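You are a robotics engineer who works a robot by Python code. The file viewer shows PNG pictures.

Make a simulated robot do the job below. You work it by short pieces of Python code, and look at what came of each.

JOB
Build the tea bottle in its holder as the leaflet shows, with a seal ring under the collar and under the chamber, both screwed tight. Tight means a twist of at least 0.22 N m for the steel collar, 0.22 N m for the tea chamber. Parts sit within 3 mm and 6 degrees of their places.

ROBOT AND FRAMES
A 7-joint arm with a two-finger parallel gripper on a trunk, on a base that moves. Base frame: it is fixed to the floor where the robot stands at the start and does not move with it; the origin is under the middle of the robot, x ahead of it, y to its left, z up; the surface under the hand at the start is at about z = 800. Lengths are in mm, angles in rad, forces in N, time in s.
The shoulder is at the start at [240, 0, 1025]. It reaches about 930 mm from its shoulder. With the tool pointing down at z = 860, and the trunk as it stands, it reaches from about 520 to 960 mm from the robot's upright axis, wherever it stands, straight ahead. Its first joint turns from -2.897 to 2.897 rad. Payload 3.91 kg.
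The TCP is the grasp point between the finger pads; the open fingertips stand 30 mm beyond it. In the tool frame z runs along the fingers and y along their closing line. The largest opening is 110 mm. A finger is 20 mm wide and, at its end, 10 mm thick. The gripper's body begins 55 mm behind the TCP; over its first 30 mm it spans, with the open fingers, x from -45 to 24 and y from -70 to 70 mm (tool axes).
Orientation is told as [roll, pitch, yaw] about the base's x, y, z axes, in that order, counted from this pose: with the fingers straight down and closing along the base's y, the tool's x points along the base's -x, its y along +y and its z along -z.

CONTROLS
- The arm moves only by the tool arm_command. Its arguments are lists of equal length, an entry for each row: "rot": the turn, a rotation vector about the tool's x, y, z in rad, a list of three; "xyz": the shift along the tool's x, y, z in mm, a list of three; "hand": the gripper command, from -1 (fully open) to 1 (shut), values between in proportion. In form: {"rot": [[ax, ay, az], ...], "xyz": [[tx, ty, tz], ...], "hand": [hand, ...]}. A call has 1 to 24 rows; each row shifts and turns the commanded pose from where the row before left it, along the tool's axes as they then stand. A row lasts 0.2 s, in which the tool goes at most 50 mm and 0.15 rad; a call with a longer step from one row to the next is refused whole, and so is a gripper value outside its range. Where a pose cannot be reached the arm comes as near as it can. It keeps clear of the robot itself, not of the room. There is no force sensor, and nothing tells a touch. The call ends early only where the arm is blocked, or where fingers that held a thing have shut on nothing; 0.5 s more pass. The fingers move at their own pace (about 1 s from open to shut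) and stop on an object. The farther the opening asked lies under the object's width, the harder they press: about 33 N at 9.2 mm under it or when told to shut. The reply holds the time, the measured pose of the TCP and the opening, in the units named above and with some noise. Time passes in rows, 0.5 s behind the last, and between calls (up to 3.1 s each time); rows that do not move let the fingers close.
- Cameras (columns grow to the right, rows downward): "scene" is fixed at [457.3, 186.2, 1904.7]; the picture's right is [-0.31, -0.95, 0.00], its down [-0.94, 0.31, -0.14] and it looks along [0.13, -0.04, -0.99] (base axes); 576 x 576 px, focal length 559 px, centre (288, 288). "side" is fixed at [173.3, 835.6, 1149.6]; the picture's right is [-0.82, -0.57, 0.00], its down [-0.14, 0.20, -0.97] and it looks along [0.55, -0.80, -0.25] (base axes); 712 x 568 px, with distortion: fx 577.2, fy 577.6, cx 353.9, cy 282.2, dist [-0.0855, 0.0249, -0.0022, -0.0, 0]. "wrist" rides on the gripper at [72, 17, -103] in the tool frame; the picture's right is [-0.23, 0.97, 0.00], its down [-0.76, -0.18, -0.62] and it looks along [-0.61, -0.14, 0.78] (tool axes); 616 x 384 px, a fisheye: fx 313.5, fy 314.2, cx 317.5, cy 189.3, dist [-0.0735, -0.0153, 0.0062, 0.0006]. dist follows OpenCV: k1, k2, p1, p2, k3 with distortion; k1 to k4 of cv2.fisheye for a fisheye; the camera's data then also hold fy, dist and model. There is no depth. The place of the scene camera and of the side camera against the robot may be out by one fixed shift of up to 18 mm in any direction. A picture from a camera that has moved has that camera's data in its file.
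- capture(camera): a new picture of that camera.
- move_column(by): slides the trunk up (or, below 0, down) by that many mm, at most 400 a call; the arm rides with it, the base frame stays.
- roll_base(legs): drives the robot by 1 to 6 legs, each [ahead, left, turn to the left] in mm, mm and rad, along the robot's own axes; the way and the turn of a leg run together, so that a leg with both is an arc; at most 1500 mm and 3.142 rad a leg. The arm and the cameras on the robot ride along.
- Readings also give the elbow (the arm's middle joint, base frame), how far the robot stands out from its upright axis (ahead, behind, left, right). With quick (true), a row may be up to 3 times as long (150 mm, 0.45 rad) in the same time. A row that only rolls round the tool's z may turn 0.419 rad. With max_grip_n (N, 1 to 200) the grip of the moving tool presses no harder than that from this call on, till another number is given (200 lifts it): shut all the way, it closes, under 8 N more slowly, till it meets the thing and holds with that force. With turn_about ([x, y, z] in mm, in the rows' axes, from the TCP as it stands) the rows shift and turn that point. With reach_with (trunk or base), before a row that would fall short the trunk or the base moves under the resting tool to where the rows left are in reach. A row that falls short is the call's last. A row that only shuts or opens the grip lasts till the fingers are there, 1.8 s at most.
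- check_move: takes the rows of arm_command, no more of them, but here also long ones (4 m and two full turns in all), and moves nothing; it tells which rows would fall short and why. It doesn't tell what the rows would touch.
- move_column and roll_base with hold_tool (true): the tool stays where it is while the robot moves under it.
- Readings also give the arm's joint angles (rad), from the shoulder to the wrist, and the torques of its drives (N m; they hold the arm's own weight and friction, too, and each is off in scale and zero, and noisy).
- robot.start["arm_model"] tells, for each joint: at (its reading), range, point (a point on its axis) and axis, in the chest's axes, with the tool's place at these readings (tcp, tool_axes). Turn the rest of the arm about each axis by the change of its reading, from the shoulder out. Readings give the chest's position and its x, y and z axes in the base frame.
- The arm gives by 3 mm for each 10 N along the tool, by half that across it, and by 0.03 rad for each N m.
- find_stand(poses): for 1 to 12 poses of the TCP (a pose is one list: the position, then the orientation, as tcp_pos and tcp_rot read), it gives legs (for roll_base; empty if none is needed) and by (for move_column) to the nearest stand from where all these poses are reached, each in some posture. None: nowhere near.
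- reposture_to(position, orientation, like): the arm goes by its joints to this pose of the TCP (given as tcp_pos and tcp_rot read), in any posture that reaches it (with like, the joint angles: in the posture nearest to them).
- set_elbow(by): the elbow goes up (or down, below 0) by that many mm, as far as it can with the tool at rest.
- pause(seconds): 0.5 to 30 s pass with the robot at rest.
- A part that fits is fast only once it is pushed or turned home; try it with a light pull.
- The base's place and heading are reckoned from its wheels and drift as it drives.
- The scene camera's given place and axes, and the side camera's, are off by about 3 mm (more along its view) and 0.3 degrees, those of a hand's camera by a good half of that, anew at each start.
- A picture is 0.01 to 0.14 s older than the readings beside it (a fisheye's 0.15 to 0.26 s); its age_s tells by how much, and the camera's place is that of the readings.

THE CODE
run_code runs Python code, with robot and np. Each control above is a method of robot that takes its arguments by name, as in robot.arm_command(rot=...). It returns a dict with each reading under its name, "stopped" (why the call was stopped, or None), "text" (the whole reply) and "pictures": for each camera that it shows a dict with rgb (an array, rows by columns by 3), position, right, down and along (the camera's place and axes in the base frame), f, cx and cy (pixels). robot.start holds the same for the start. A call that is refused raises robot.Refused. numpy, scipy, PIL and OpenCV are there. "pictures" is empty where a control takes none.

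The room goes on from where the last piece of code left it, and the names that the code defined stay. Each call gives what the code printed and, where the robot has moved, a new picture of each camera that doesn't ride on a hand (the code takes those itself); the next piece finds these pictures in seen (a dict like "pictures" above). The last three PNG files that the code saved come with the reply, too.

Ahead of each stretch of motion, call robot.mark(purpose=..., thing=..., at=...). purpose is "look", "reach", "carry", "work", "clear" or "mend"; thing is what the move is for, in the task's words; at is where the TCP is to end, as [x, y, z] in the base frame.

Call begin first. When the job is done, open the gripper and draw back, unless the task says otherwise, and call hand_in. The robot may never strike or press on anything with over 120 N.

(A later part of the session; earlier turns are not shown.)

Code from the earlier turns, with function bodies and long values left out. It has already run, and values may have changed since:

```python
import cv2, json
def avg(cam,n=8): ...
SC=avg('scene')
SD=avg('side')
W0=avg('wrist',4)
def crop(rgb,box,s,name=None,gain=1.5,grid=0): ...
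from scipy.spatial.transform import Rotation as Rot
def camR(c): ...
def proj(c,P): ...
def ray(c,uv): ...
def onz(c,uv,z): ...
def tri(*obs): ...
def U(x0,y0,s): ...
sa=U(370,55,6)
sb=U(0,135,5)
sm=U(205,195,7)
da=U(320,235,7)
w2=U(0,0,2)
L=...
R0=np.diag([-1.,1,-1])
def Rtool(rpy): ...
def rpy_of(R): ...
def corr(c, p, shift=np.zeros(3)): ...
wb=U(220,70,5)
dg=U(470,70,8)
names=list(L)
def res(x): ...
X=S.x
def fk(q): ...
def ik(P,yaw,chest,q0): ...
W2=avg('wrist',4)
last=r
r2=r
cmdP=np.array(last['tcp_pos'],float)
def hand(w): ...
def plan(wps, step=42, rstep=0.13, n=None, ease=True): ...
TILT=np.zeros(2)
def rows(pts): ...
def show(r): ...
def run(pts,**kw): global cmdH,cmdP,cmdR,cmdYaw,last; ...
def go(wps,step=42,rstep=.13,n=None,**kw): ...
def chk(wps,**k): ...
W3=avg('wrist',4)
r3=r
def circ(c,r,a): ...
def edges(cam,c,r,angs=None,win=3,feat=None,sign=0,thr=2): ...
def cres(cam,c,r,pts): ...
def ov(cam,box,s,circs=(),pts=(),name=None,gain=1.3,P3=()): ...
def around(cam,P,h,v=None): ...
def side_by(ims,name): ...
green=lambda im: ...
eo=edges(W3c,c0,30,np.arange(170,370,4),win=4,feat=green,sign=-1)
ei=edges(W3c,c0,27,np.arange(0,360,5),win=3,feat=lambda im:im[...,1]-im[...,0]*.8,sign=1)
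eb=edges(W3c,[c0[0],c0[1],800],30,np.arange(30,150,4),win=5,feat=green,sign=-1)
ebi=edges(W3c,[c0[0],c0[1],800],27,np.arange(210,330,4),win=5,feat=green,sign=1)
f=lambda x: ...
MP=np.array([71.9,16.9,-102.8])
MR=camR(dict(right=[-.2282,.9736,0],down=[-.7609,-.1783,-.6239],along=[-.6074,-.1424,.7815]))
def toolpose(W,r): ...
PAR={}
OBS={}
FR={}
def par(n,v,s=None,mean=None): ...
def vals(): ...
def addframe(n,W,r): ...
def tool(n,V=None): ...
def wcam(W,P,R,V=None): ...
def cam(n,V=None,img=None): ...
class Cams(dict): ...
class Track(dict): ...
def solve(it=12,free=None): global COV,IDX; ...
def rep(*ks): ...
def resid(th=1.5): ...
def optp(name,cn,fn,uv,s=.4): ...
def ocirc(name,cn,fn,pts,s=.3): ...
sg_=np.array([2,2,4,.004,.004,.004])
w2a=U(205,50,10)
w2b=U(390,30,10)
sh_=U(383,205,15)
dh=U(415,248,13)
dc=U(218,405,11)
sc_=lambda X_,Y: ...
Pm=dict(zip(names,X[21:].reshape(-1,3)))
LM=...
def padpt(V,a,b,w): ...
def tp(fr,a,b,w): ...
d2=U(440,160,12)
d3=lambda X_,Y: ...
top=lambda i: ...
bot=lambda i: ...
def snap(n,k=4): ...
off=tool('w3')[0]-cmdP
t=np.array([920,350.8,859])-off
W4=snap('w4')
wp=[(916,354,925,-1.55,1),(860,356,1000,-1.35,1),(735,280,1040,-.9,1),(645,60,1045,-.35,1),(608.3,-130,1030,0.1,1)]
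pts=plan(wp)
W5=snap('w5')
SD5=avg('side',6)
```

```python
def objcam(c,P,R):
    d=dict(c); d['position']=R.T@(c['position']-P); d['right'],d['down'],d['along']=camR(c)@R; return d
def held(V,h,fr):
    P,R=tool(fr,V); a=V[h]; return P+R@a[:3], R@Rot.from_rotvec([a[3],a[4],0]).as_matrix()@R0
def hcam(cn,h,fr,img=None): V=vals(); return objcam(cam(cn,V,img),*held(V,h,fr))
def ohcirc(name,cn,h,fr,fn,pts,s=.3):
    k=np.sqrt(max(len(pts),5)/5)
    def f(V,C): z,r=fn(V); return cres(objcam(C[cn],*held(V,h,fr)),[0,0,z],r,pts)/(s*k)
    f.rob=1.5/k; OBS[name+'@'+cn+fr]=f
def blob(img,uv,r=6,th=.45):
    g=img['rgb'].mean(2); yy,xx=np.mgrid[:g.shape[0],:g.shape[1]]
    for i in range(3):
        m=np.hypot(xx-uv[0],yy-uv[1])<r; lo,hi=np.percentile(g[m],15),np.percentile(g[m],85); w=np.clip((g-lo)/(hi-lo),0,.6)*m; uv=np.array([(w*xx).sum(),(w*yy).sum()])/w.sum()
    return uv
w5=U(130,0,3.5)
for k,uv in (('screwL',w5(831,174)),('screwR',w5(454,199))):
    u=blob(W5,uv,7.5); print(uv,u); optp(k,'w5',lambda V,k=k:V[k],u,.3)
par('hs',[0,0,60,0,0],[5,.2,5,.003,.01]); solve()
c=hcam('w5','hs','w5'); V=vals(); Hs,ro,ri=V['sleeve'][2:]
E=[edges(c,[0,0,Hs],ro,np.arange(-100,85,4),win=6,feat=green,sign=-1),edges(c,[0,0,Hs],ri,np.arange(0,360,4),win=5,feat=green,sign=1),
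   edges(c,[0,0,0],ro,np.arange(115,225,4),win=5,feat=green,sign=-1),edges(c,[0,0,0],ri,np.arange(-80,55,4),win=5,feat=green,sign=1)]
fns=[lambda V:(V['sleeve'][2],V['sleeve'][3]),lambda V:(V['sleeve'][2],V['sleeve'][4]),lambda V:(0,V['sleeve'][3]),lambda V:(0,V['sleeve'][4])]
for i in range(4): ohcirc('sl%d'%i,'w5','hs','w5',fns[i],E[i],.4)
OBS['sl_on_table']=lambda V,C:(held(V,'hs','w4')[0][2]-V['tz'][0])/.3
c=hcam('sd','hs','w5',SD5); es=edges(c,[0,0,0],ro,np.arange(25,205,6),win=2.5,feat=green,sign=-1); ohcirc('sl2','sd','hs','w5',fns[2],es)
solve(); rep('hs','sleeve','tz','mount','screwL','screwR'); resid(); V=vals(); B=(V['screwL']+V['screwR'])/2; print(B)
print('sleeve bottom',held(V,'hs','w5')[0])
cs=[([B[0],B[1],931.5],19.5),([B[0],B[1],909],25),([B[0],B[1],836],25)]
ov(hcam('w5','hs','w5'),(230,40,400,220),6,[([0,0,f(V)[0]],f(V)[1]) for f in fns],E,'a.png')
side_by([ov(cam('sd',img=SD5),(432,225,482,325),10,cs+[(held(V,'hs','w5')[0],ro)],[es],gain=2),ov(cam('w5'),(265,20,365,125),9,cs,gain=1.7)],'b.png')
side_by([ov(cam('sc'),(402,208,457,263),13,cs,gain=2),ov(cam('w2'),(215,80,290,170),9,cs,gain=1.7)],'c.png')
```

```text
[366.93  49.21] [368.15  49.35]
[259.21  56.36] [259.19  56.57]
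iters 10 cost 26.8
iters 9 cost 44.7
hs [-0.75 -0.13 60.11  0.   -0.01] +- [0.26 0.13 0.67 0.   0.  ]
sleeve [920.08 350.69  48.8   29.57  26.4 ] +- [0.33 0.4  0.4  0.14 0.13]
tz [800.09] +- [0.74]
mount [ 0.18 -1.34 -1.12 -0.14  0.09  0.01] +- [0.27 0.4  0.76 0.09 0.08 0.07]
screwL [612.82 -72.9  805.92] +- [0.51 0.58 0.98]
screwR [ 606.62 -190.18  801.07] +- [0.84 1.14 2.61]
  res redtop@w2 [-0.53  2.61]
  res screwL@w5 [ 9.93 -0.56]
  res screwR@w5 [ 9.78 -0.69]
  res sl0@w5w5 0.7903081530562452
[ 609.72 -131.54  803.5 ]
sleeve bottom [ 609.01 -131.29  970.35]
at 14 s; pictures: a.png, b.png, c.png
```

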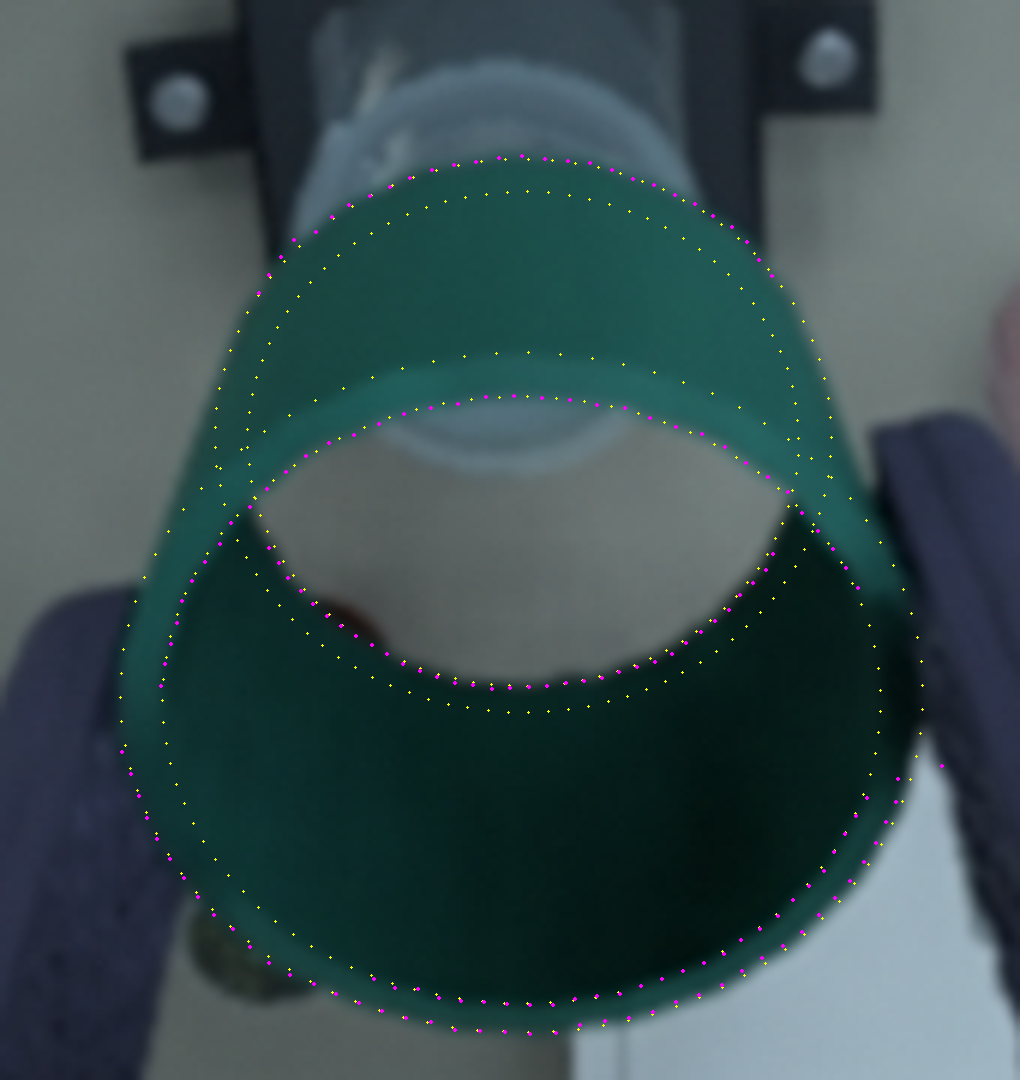

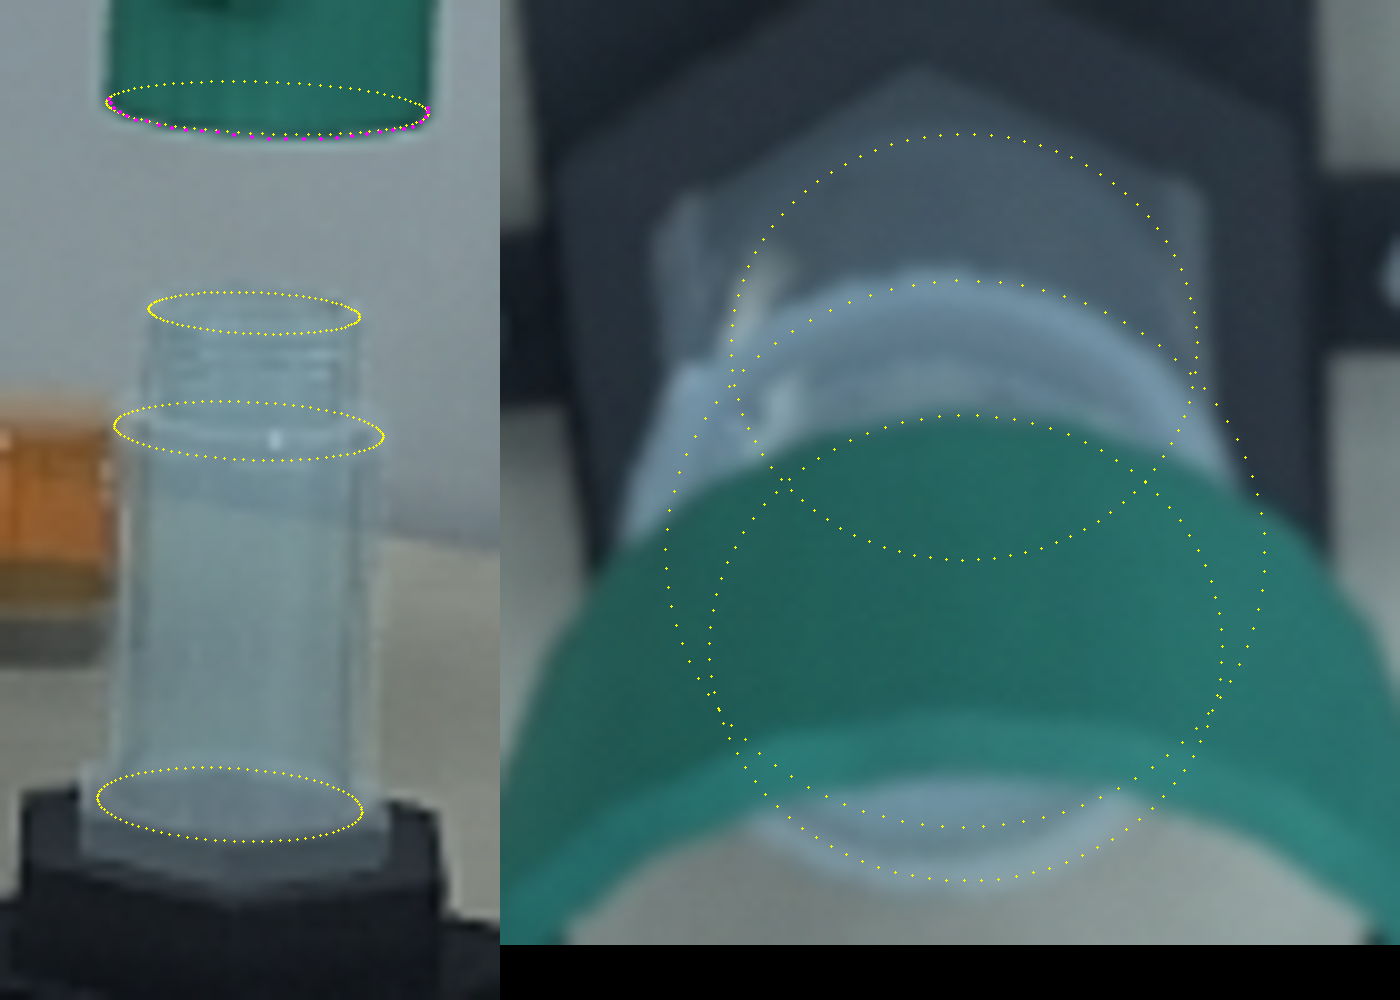

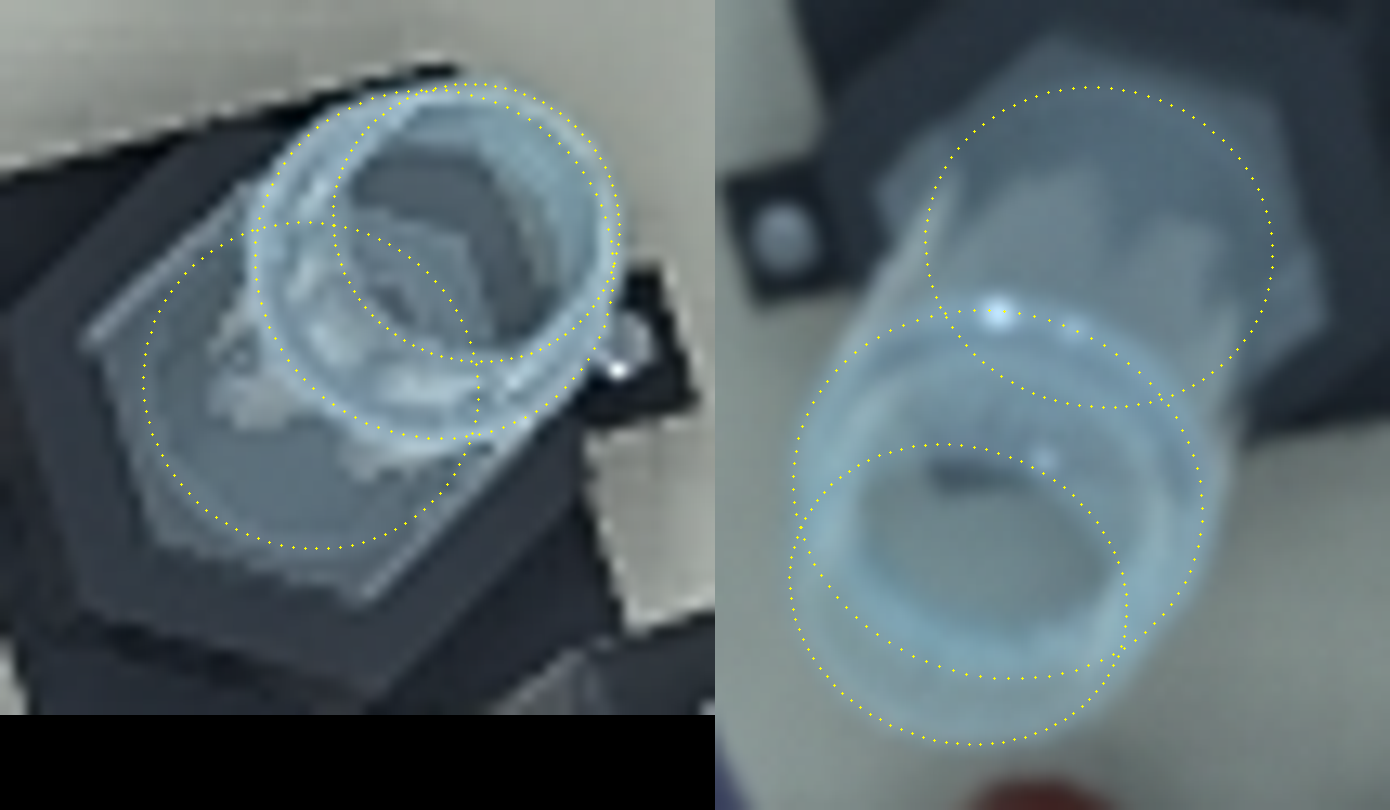

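```python
SC5=avg('scene',6); V=vals()
ov(cam('w5'),(130,0,616,240),3,[],[],'a.png',P3=[V[k] for k in LM]+[Pm['chambertop']],gain=1.5)
P,Rh=held(V,'hs','w5')
ov(cam('sc',img=SC5),(400,160,520,270),10,[(P,ro),(P+[0,0,Hs],ro)],[],'b.png',gain=2)
print(W5['position'],W5['right'].tolist(),W5['along'].tolist()); p,R,_=fk(np.array(last['joint angles'])); C=np.array(last['chest axes']).T; print(C@p+last['chest position'],rpy_of(C@R).tolist()); print(last['text'])
```

```text
[ 535.  -122.4 1133.7] [0.1329, 0.9911, 0.0045] [0.6188, -0.0795, -0.7814]
[ 607.67 -131.85 1030.63] [0.0016492621667728094, -0.002773410426406775, 0.09610858650858697]
time: 14.2
tcp_pos: [608.8, -131.5, 1030.6]
tcp_rot: [0.003, -0.002, 0.098]
grip_width: 58.4
joint angles: [1.632, 1.669, -1.262, 2.327, -1.285, 1.721, -2.505]
joint torques: [0.25, 13.44, 9.81, -2.54, -0.04, 0.16, 0.11]
elbow: [321.6, -343.6, 1168.8]
joints allow a turn about the tool's z of: [2.094, -0.524]
trunk travel left (down, up): [-640.0, 43.0]
robot x, y, heading: [70.0, 12.7, -0.005]
stands out: [589.0, 340.0, 340.0, 430.0]
chest position: [209.4, 14.5, 1124.8]
chest axes: [[1.0, 0.0003, 0.0], [-0.0003, 1.0, 0.0], [0.0, 0.0, 1.0]]
at 14 s; pictures: a.png, b.png
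```

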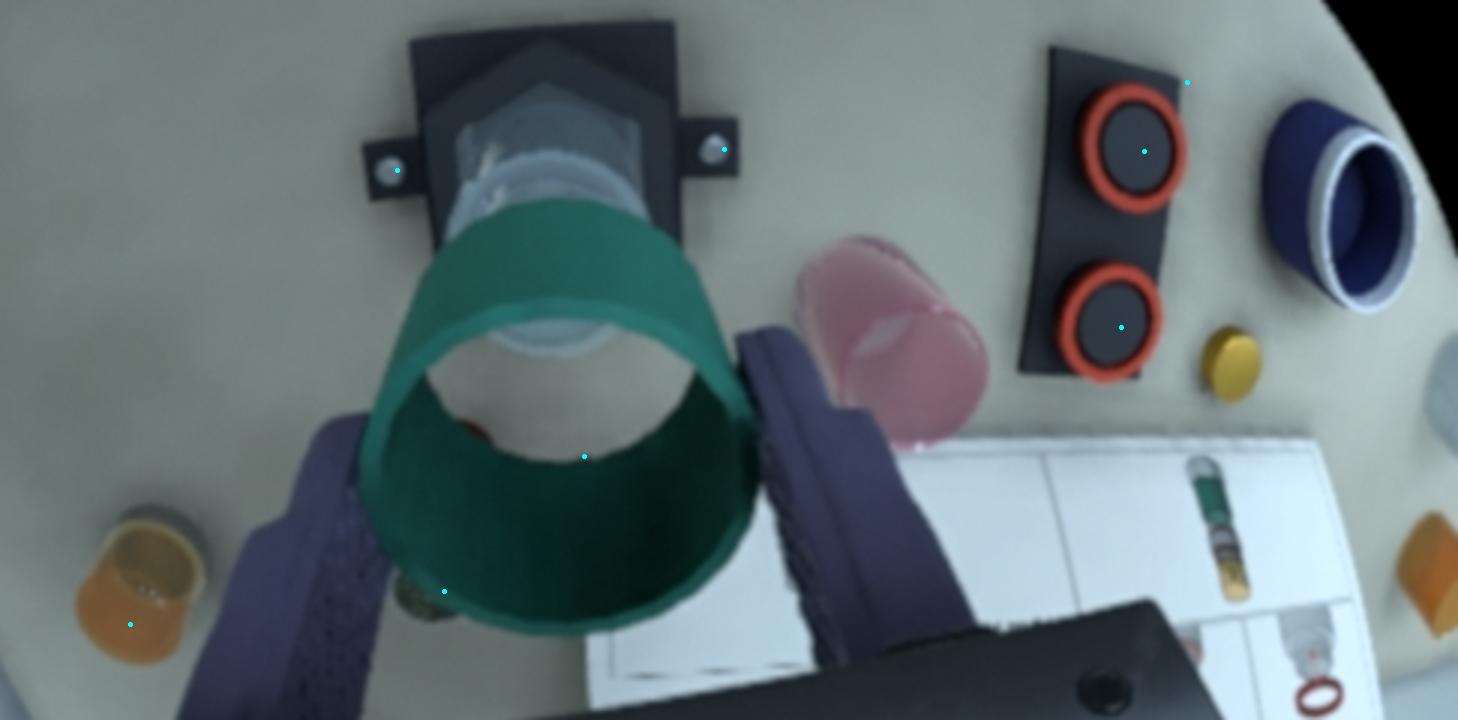

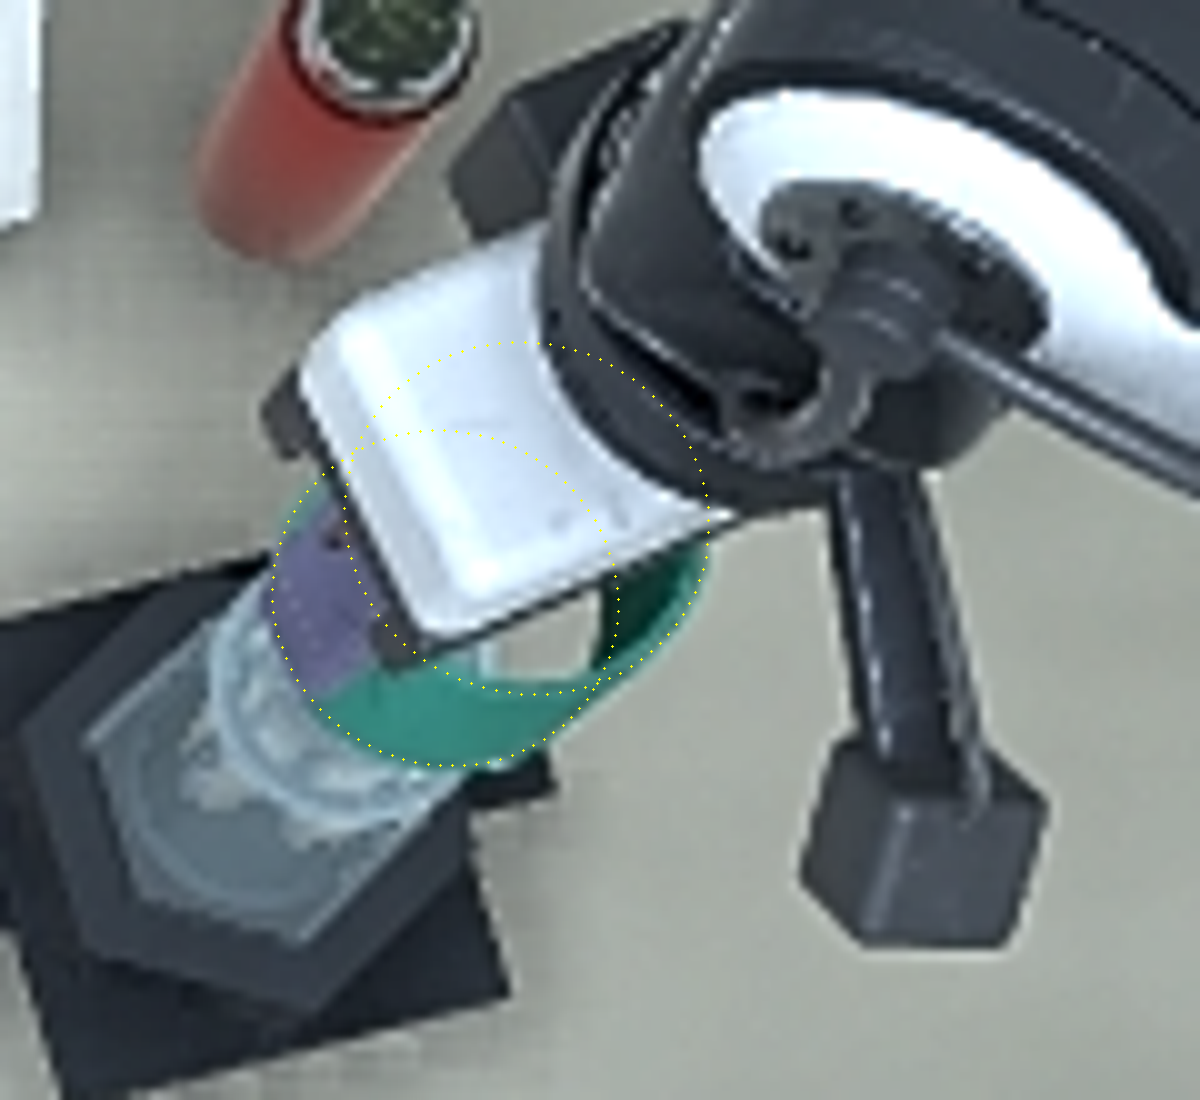

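```python
FS=np.array([1,1,.7,.004,.004,.005])
def addframe(n,W,r):
    P,R=toolpose(W,r); FR[n]=(W,P,R); par('d'+n,np.zeros(6),FS)
for n in FR: PAR['d'+n][2]=FS
w5b=U(130,0,3)
optp('ringN','w5',lambda V:V['ringN'],w5b(1137.5,148)); optp('ringF','w5',lambda V:V['ringF'],w5b(1113,323)); optp('trayD','w5',lambda V:V['trayD'],w5b(1181,77),.6)
par('chambertop',Pm['chambertop']); 
for cn,uv in dict(sc=sa(793,463),sd=dh(250,228),w5=w5b(131,620)).items(): optp('chambertop',cn,lambda V:V['chambertop'],uv,.7)
OBS['screwz']=lambda V,C:(V['screwL'][2]-V['screwR'][2])/.2
OBS['ringz']=lambda V,C:(V['ringN'][2]-V['ringF'][2])/.2
c=hcam('sc','hs','w5',SC5); e=edges(c,[0,0,0],ro,np.r_[np.arange(25,55,5),np.arange(125,220,5)],win=2,feat=green,sign=-1); ohcirc('sl2','sc','hs','w5',fns[2],e)
par('B',[609.7,-131.5]); par('bsh',[909.5,25.5]); par('btop',[932,19.5])
OBS['Bscrew']=lambda V,C:((V['screwL']+V['screwR'])[:2]/2-V['B'])/.5
OBS['Bscrew'].rob=3
for k in ('screwL','screwR'): OBS[k+'@w5'].rob=10
solve(); V=vals()
def ax(k): return lambda V:([V['B'][0],V['B'][1],V[k][0]],V[k][1])
blue=lambda im: im[...,2]-.6*im[...,0]
blue2=lambda im: im[...,2]-1.0*im[...,0]
EB={}
for nm,cn,k,an,ft in [('a','w5','bsh',np.arange(115,225,4),blue),('b','w5','btop',np.arange(-55,35,4),blue),('c','w2','bsh',np.arange(50,230,5),blue2),('d','w2','btop',np.arange(-120,50,5),blue),('e','sc','bsh',np.arange(20,200,6),blue),('f','sc','btop',np.arange(-120,-15,6),blue2)]:
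    e=edges(cam(cn),*ax(k)(V),an,win=3,feat=ft,sign=-1); EB[nm]=e; ocirc(k,cn,ax(k),e,.45)
optp('btopc','sd',lambda V:ax('btop')(V)[0],dh(553,103),.3); optp('bshc','sd',lambda V:ax('bsh')(V)[0],dh(546,262),.35)
solve(); rep('B','bsh','btop','hs','sleeve','tz','mount','screwL','screwR','dw0','dw2','dw3','dw5'); resid(); V=vals()
print('sleeve bottom',held(V,'hs','w5')[0],(held(V,'hs','w5')[1][:,2]*100))
cs=[ax('bsh')(V),ax('btop')(V),([*V['B'],836],V['bsh'][1])]
side_by([ov(cam('sd',img=SD5),(432,225,482,325),10,cs+[(held(V,'hs','w5')[0],ro)],[es],gain=2),ov(cam('w5'),(265,20,365,125),9,cs,[EB['a'],EB['b']],gain=1.7)],'b.png')
side_by([ov(cam('sc'),(402,208,457,263),13,cs,[EB['e'],EB['f']],gain=2),ov(cam('w2'),(215,80,290,170),9,cs,[EB['c'],EB['d']],gain=1.7)],'c.png')
```

```text
iters 11 cost 44.0
iters 7 cost 58.0
B [ 609.47 -131.61] +- [0.69 0.72]
bsh [908.94  25.83] +- [0.97 0.28]
btop [932.4   20.32] +- [0.92 0.35]
hs [-0.42 -0.12 59.5   0.   -0.01] +- [0.29 0.13 0.7  0.   0.  ]
sleeve [920.23 350.03  48.58  29.59  26.42] +- [0.9  0.94 0.4  0.13 0.13]
tz [800.48] +- [0.85]
mount [ 0.15 -1.27 -1.55 -0.14  0.1   0.02] +- [0.3  0.41 0.73 0.1  0.1  0.08]
screwL [613.27 -73.68 806.1 ] +- [0.71 0.72 1.  ]
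screwR [ 605.26 -189.5   806.07] +- [0.8  0.86 1.02]
dw0 [ 0.5  -0.27 -0.07 -0.08 -0.13 -0.06] +- [0.7  0.82 0.52 0.15 0.13 0.16]
dw2 [ 0.04 -0.78  0.84 -0.12 -0.2  -0.  ] +- [0.65 0.72 0.48 0.13 0.13 0.13]
dw3 [-0.02 -0.65  0.07 -0.1  -0.08 -0.05] +- [0.89 0.89 0.51 0.18 0.16 0.18]
dw5 [-0.45  1.63 -0.53  0.29 -0.17 -0.23] +- [0.66 0.71 0.51 0.13 0.14 0.14]
  res sl0@w5w5 0.7795304123173831
  res chambertop@w5 [-0.4   3.27]
  res sl2@scw5 1.0313061160956614
  res bsh@w5 0.6859217247768254
sleeve bottom [ 608.73 -129.58  970.74] [-1.17 -0.89 99.99]
at 14 s; pictures: b.png, c.png
```

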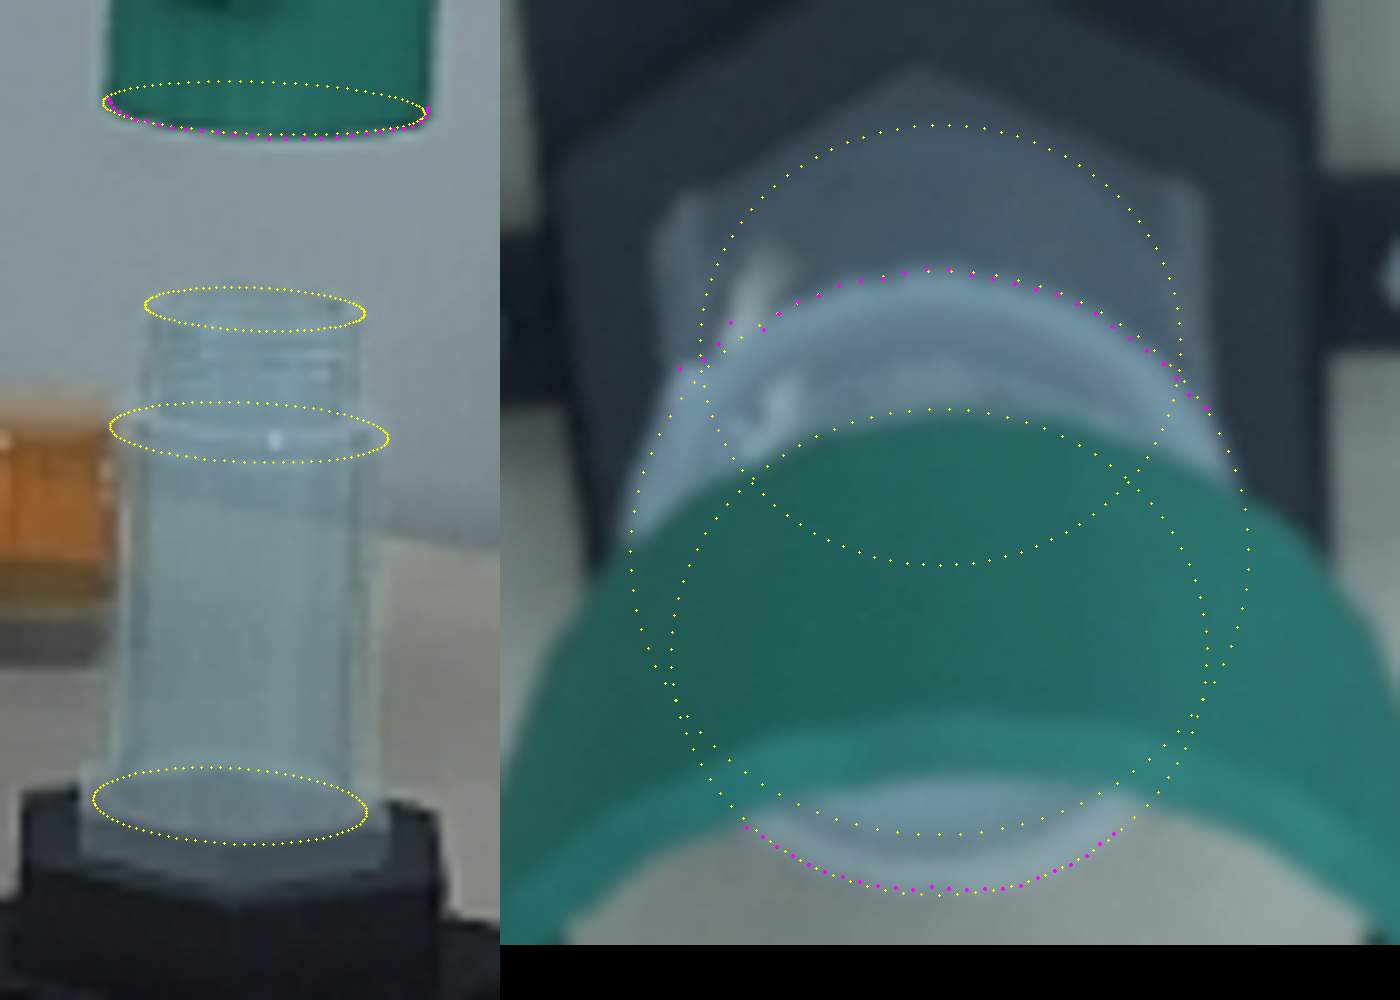

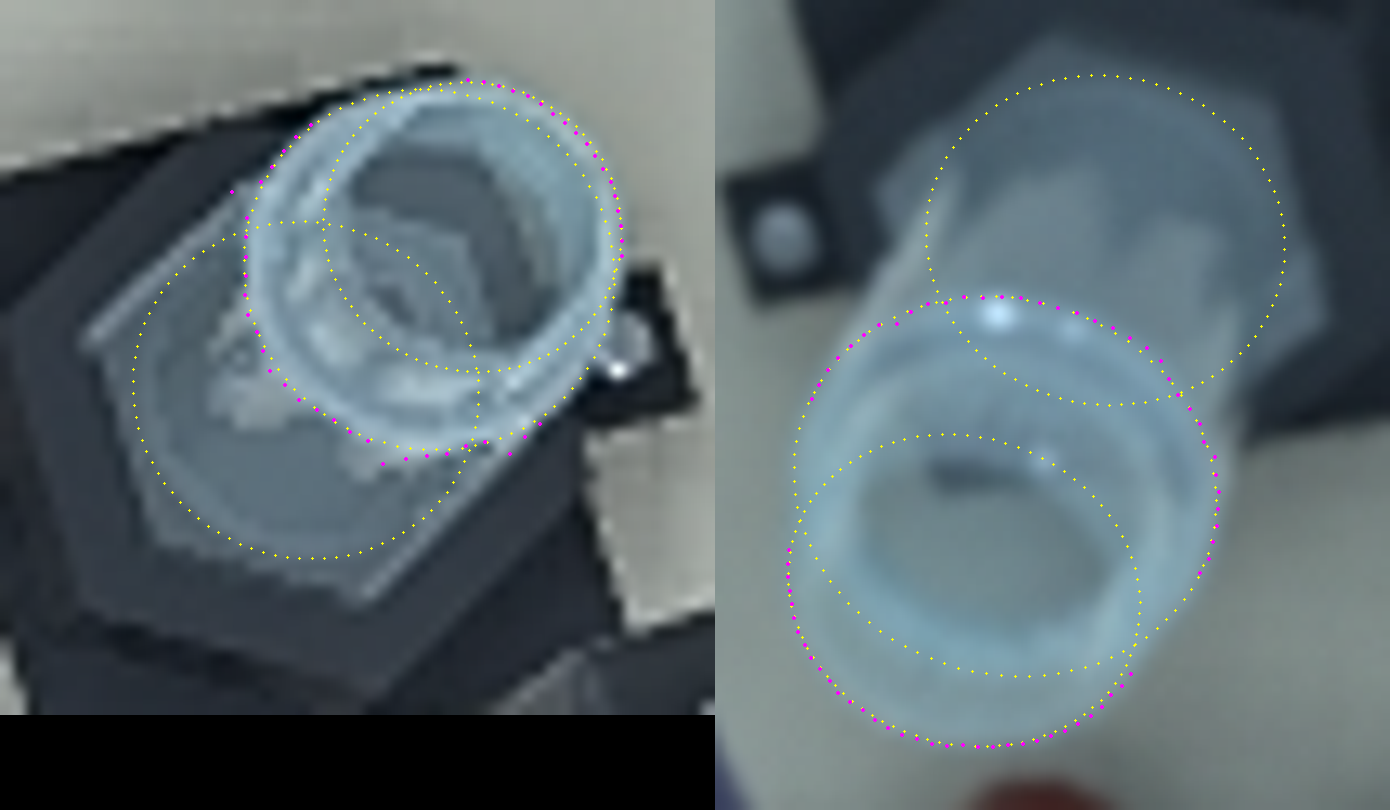

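```python
def aim(h,fr,target,tiltgain=1.0):
    # command that brings held part's origin to target (same yaw), and levels it
    global TILT
    V=vals(); P,Rh=held(V,h,fr); Pt,Rt=tool(fr,V); u=Rh[:,2]; dt=np.array([u[1],-u[0]])*tiltgain; TILT=TILT+dt
    Pn=Pt+Rot.from_rotvec([*dt,0]).apply(P-Pt); return cmdP+np.array(target)-Pn
def ortho(c,P,half,n=(0,0,1),res=.4):
    n=np.array(n,float); n/=np.linalg.norm(n); a=np.cross([0,1,0],n); a/=np.linalg.norm(a); b=np.cross(n,a)
    k=int(round(half/res)); g=np.arange(-k,k+1)*res; A,Bq=np.meshgrid(g,g); Q=P+A.reshape(-1,1)*a+Bq.reshape(-1,1)*b; uv=proj(c,Q).astype(np.float32)
    ok=(uv[:,0]>0).all() and (uv[:,1]>0).all() and (uv[:,0]<c['rgb'].shape[1]-1).all() and (uv[:,1]<c['rgb'].shape[0]-1).all()
    return cv2.remap(c['rgb'].astype(np.float32),uv[:,0].reshape(A.shape),uv[:,1].reshape(A.shape),cv2.INTER_CUBIC,borderMode=cv2.BORDER_REPLICATE),a,b,ok
TPL={}
def mktpl(k,fr,uv,half,n=(0,0,1)):
    c=cam(fr); P=vals()[k]; d=ray(c,uv)[0]; n=np.array(n,float); Q=c['position']+d*((P-c['position'])@n)/(d@n)
    TPL[k]=(ortho(c,Q,half,n)[0],half,n)
def match(fr,ks=None,th=.88,sr=6):
    c=cam(fr); V=vals()
    for k in ks or TPL:
        t,half,n=TPL[k]
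        if not ortho(c,V[k],half*.7,n)[3]: continue
        im,a,b,ok=ortho(c,V[k],half+sr,n); m=cv2.matchTemplate(im,t,cv2.TM_CCOEFF_NORMED); _,mx,_,(i,j)=cv2.minMaxLoc(m); k0=(m.shape[0]-1)/2
        if mx<th or min(i,j)==0 or max(i,j)==m.shape[0]-1: print('  ',k,'no',round(mx,2)); continue
        di=.5*(m[j,i-1]-m[j,i+1])/(m[j,i-1]-2*mx+m[j,i+1]); dj=.5*(m[j-1,i]-m[j+1,i])/(m[j-1,i]-2*mx+m[j+1,i])
        o=((i+di-k0)*a+(j+dj-k0)*b)*.4; optp(k,fr,lambda V,k=k:V[k],proj(c,V[k]+o)[0],.3); OBS[k+'@'+fr].rob=4; print('  ',k,round(mx,2),o)
LN=np.cross(V['leafTR']-V['leafTL'],V['leafBR']-V['leafTL']); LN/=np.linalg.norm(LN); LN*=np.sign(LN[2])
def onplane(c,uv,P,n): d=ray(c,uv)[0]; return c['position']+d*((P-c['position'])@n)/(d@n)
mktpl('screwL','w5',w5(833,174),10); optp('screwL','w5',lambda V:V['screwL'],w5(833,174),.3); mktpl('screwR','w5',w5(454,199.5),10)
mktpl('ringN','w5',w5b(1137.5,148),22); mktpl('ringF','w5',w5b(1113,323),22)
par('gold',onz(cam('sc'),sm(345,326),812),[100,100,4])
for cn,uv in dict(sc=sm(345,326),w2=w2b(950,965),w5=w5b(1237,366)).items(): optp('gold',cn,lambda V:V['gold'],uv,.6)
mktpl('gold','w5',w5b(1237,366),22)
robot.mark(purpose='carry',thing='green sleeve',at=[609,-132,896])
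t=aim('hs','w5',[*V['B'],918],.8); print(t,TILT)
go([(*t,.1,1)],step=25)
W6=snap('w6'); SD6=avg('side',6); SC6=avg('scene',6); match('w6')
crop(W6['rgb'],(130,0,616,260),3,'a.png')
crop(SD6['rgb'],(405,200,505,340),8,'b.png',gain=2)
```

```text
[ 609.6  -131.6   977.27] [-0.01  0.01]
t 15.3 tcp [608.9, -132.8, 977.0] rot [-0.002, 0.01, 0.096] cmd [ 609.6  -131.6   977.27] 0.1 w 58.4 stopped None 
   q [1.634, 1.613, -1.4, 2.36, -1.417, 1.67, -2.499] tau [0.9, 12.83, 9.87, -1.77, -0.07, 0.0, 0.13] elbow [324.2, -346.5, 1144.1] chest [209.5, 14.5, 1124.8]
w6 tool [ 608.73 -132.66  977.26] [-0.0022, 0.0105, 0.0954] off [-0.87 -1.06 -0.01]
   screwL 0.98 [-1.54 -1.01 -0.  ]
   screwR 0.99 [-1.33  1.32  0.  ]
   ringN 0.97 [-1.6  -4.02 -0.  ]
   ringF 0.97 [-3.76 -4.67 -0.  ]
   gold no 0.97
at 15 s; pictures: scene, side, a.png, b.png
```

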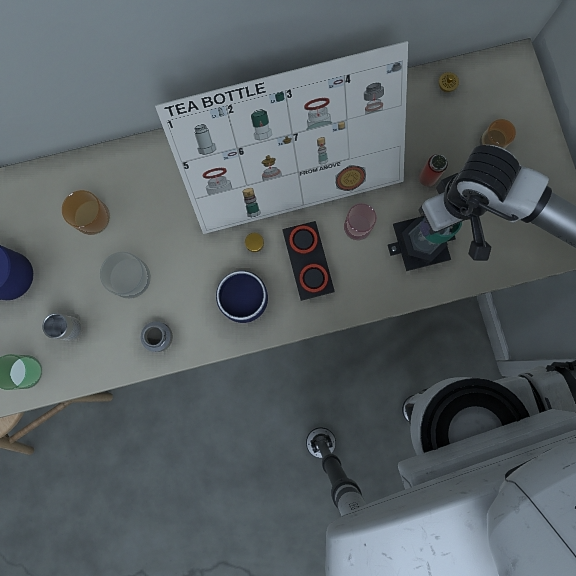

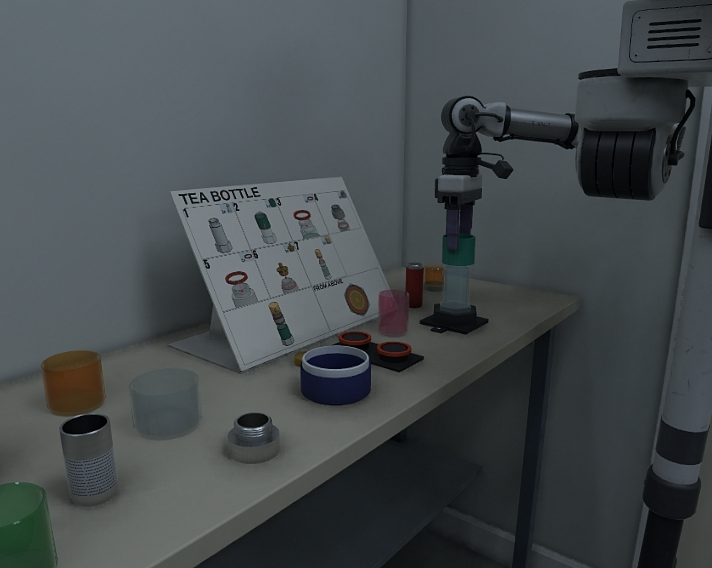

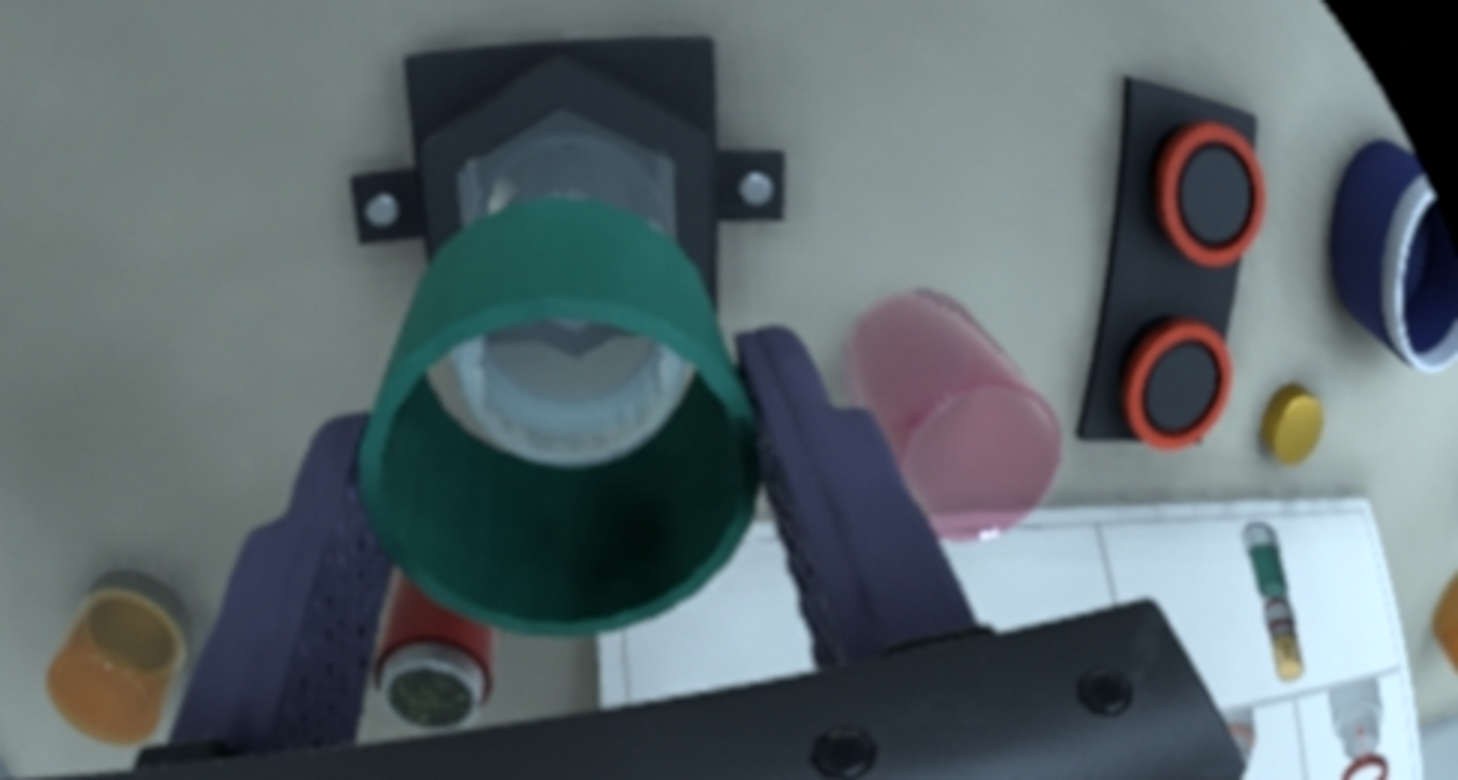

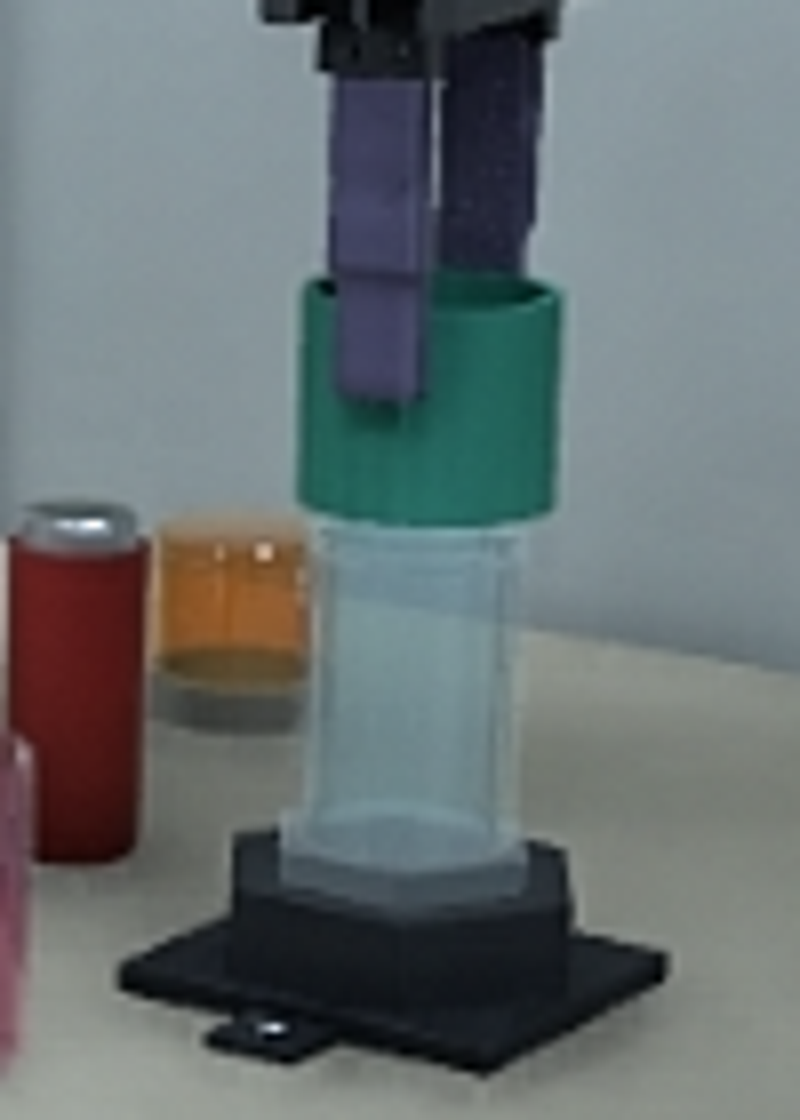

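```python
Wt=avg('wrist',4); print(np.abs(Wt['rgb']-W6['rgb']).mean(),Wt['position'],W6['position'])
last=robot.pause(seconds=.5); show(last)
Wu=avg('wrist',4); print(np.abs(Wu['rgb']-W6['rgb']).mean(),np.abs(Wu['rgb']-Wt['rgb']).mean(),Wu['position'])
for k in list(OBS):
    if k.endswith('@w6'): del OBS[k]
W6=snap('w6'); SD6=avg('side',6); SC6=avg('scene',6); match('w6')
```

```text
1.8849016109758296 [ 536.5 -122.2 1081. ] [ 536.5 -122.2 1081. ]
t 15.8 tcp [608.8, -132.5, 977.4] rot [-0.002, 0.009, 0.096] cmd [ 609.6  -131.6   977.27] 0.1 w 58.4 stopped None 
   q [1.634, 1.613, -1.4, 2.361, -1.415, 1.67, -2.499] tau [0.55, 13.43, 10.26, -1.79, 0.02, 0.14, 0.08] elbow [324.2, -346.5, 1144.1] chest [209.4, 14.5, 1124.8]
2.040957496279762 2.2096435194579724 [ 536.3 -122.  1081.3]
w6 tool [ 608.61 -132.41  977.62] [-0.0023, 0.0098, 0.0955] off [-0.99 -0.81  0.36]
   screwL 0.98 [-0.29  0.32  0.  ]
   screwR 0.99 [-0.36  0.68  0.  ]
   ringN 0.98 [-0.41  0.05  0.  ]
   ringF 0.98 [-1.23 -0.77 -0.  ]
   gold 0.98 [-3.03 -2.15 -0.  ]
at 16 s; pictures: scene, side
```

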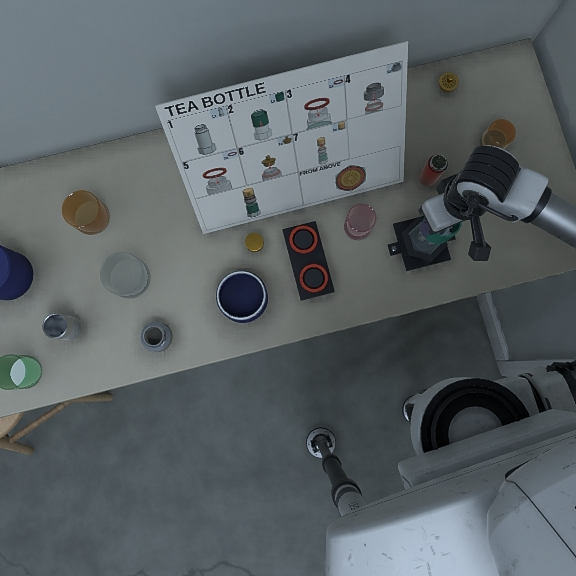

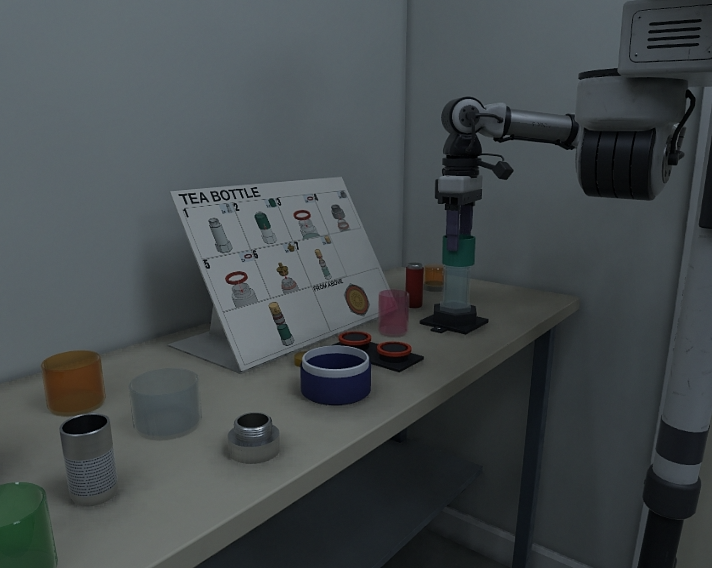

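```python
FS=np.array([.35,.35,.35,.001,.001,.0015])
PAR['dw6'][2]=FS; PAR['dw4'][2]=FS; PAR['dw2'][2]=np.array([.7,.7,1.5,.002,.002,.002]); PAR['dw0'][2]=np.array([1.2,1.2,.5,.001,.001,.003])
PAR['dw5'][2]=np.array([3,5,2,.004,.004,.015]); PAR['dw3'][2]=np.array([4,2,4,.004,.004,.015])
for k in ['sl2@sdw5','sl2@scw5','tip3a@sd','tip3b@sd']: OBS.pop(k)
solve(); V=vals()
c=hcam('sd','hs','w6',SD6); es=edges(c,[0,0,0],ro,np.arange(25,205,6),win=2.5,feat=green,sign=-1); ohcirc('sl2','sd','hs','w6',fns[2],es)
c=hcam('sc','hs','w6',SC6); e=edges(c,[0,0,0],ro,np.r_[np.arange(25,50,5),np.arange(125,220,5)],win=2,feat=green,sign=-1); ohcirc('sl2','sc','hs','w6',fns[2],e)
e6=edges(cam('w6'),*ax('btop')(V),np.arange(-90,70,4),win=3,feat=blue,sign=-1); ocirc('btop','w6',ax('btop'),e6,.5)
solve(); rep('B','bsh','btop','hs','sleeve','tz','mount','screwL','screwR','ringN','ringF','dw0','dw2','dw3','dw5','dw6'); resid(); V=vals()
print('sleeve bottom',held(V,'hs','w6')[0],(held(V,'hs','w6')[1][:,2]*100))
cs=[ax('bsh')(V),ax('btop')(V),([*V['B'],836],V['bsh'][1])]
side_by([ov(cam('sd',img=SD6),(432,225,482,325),10,cs+[(held(V,'hs','w6')[0],ro)],[es],gain=2),ov(cam('w6'),(270,60,370,170),9,cs,[e6],gain=1.7)],'b.png')
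```

```text
iters 11 cost 46.3
iters 4 cost 52.0
B [ 609.15 -130.64] +- [0.51 0.39]
bsh [909.11  25.73] +- [0.97 0.26]
btop [932.4   20.58] +- [0.89 0.3 ]
hs [-0.53 -0.11 59.5   0.   -0.  ] +- [0.33 0.13 0.75 0.   0.  ]
sleeve [919.62 349.69  48.32  29.79  26.57] +- [1.48 1.31 0.39 0.16 0.15]
tz [800.76] +- [0.85]
mount [ 0.1  -1.38 -1.77 -0.2   0.1   0.04] +- [0.27 0.39 0.71 0.09 0.09 0.07]
screwL [613.02 -73.17 806.2 ] +- [0.55 0.44 1.03]
screwR [ 604.96 -188.69  806.19] +- [0.55 0.53 1.04]
ringN [605.32  98.96 822.3 ] +- [0.63 0.7  0.85]
ringF [684.43  93.16 822.26] +- [0.73 0.74 0.85]
dw0 [ 0.85 -0.11 -0.27 -0.   -0.   -0.04] +- [0.55 0.63 0.42 0.05 0.05 0.12]
dw2 [ 0.24 -0.33  0.63 -0.08 -0.07  0.02] +- [0.46 0.49 0.51 0.08 0.08 0.08]
dw3 [-0.57 -0.3   1.27 -0.19 -0.1   0.03] +- [1.54 1.4  0.71 0.18 0.17 0.22]
dw5 [-0.56  3.58 -0.02  0.03 -0.08 -0.3 ] +- [0.58 0.56 0.68 0.12 0.14 0.11]
dw6 [-0.11  0.08  0.15  0.03 -0.01 -0.03] +- [0.32 0.32 0.31 0.05 0.05 0.07]
  res sl0@w5w5 0.8073466050995203
  res sl2@scw6 0.7513198338585041
sleeve bottom [ 608.47 -132.56  918.27] [  0.44   0.22 100.  ]
at 16 s; pictures: b.png
```

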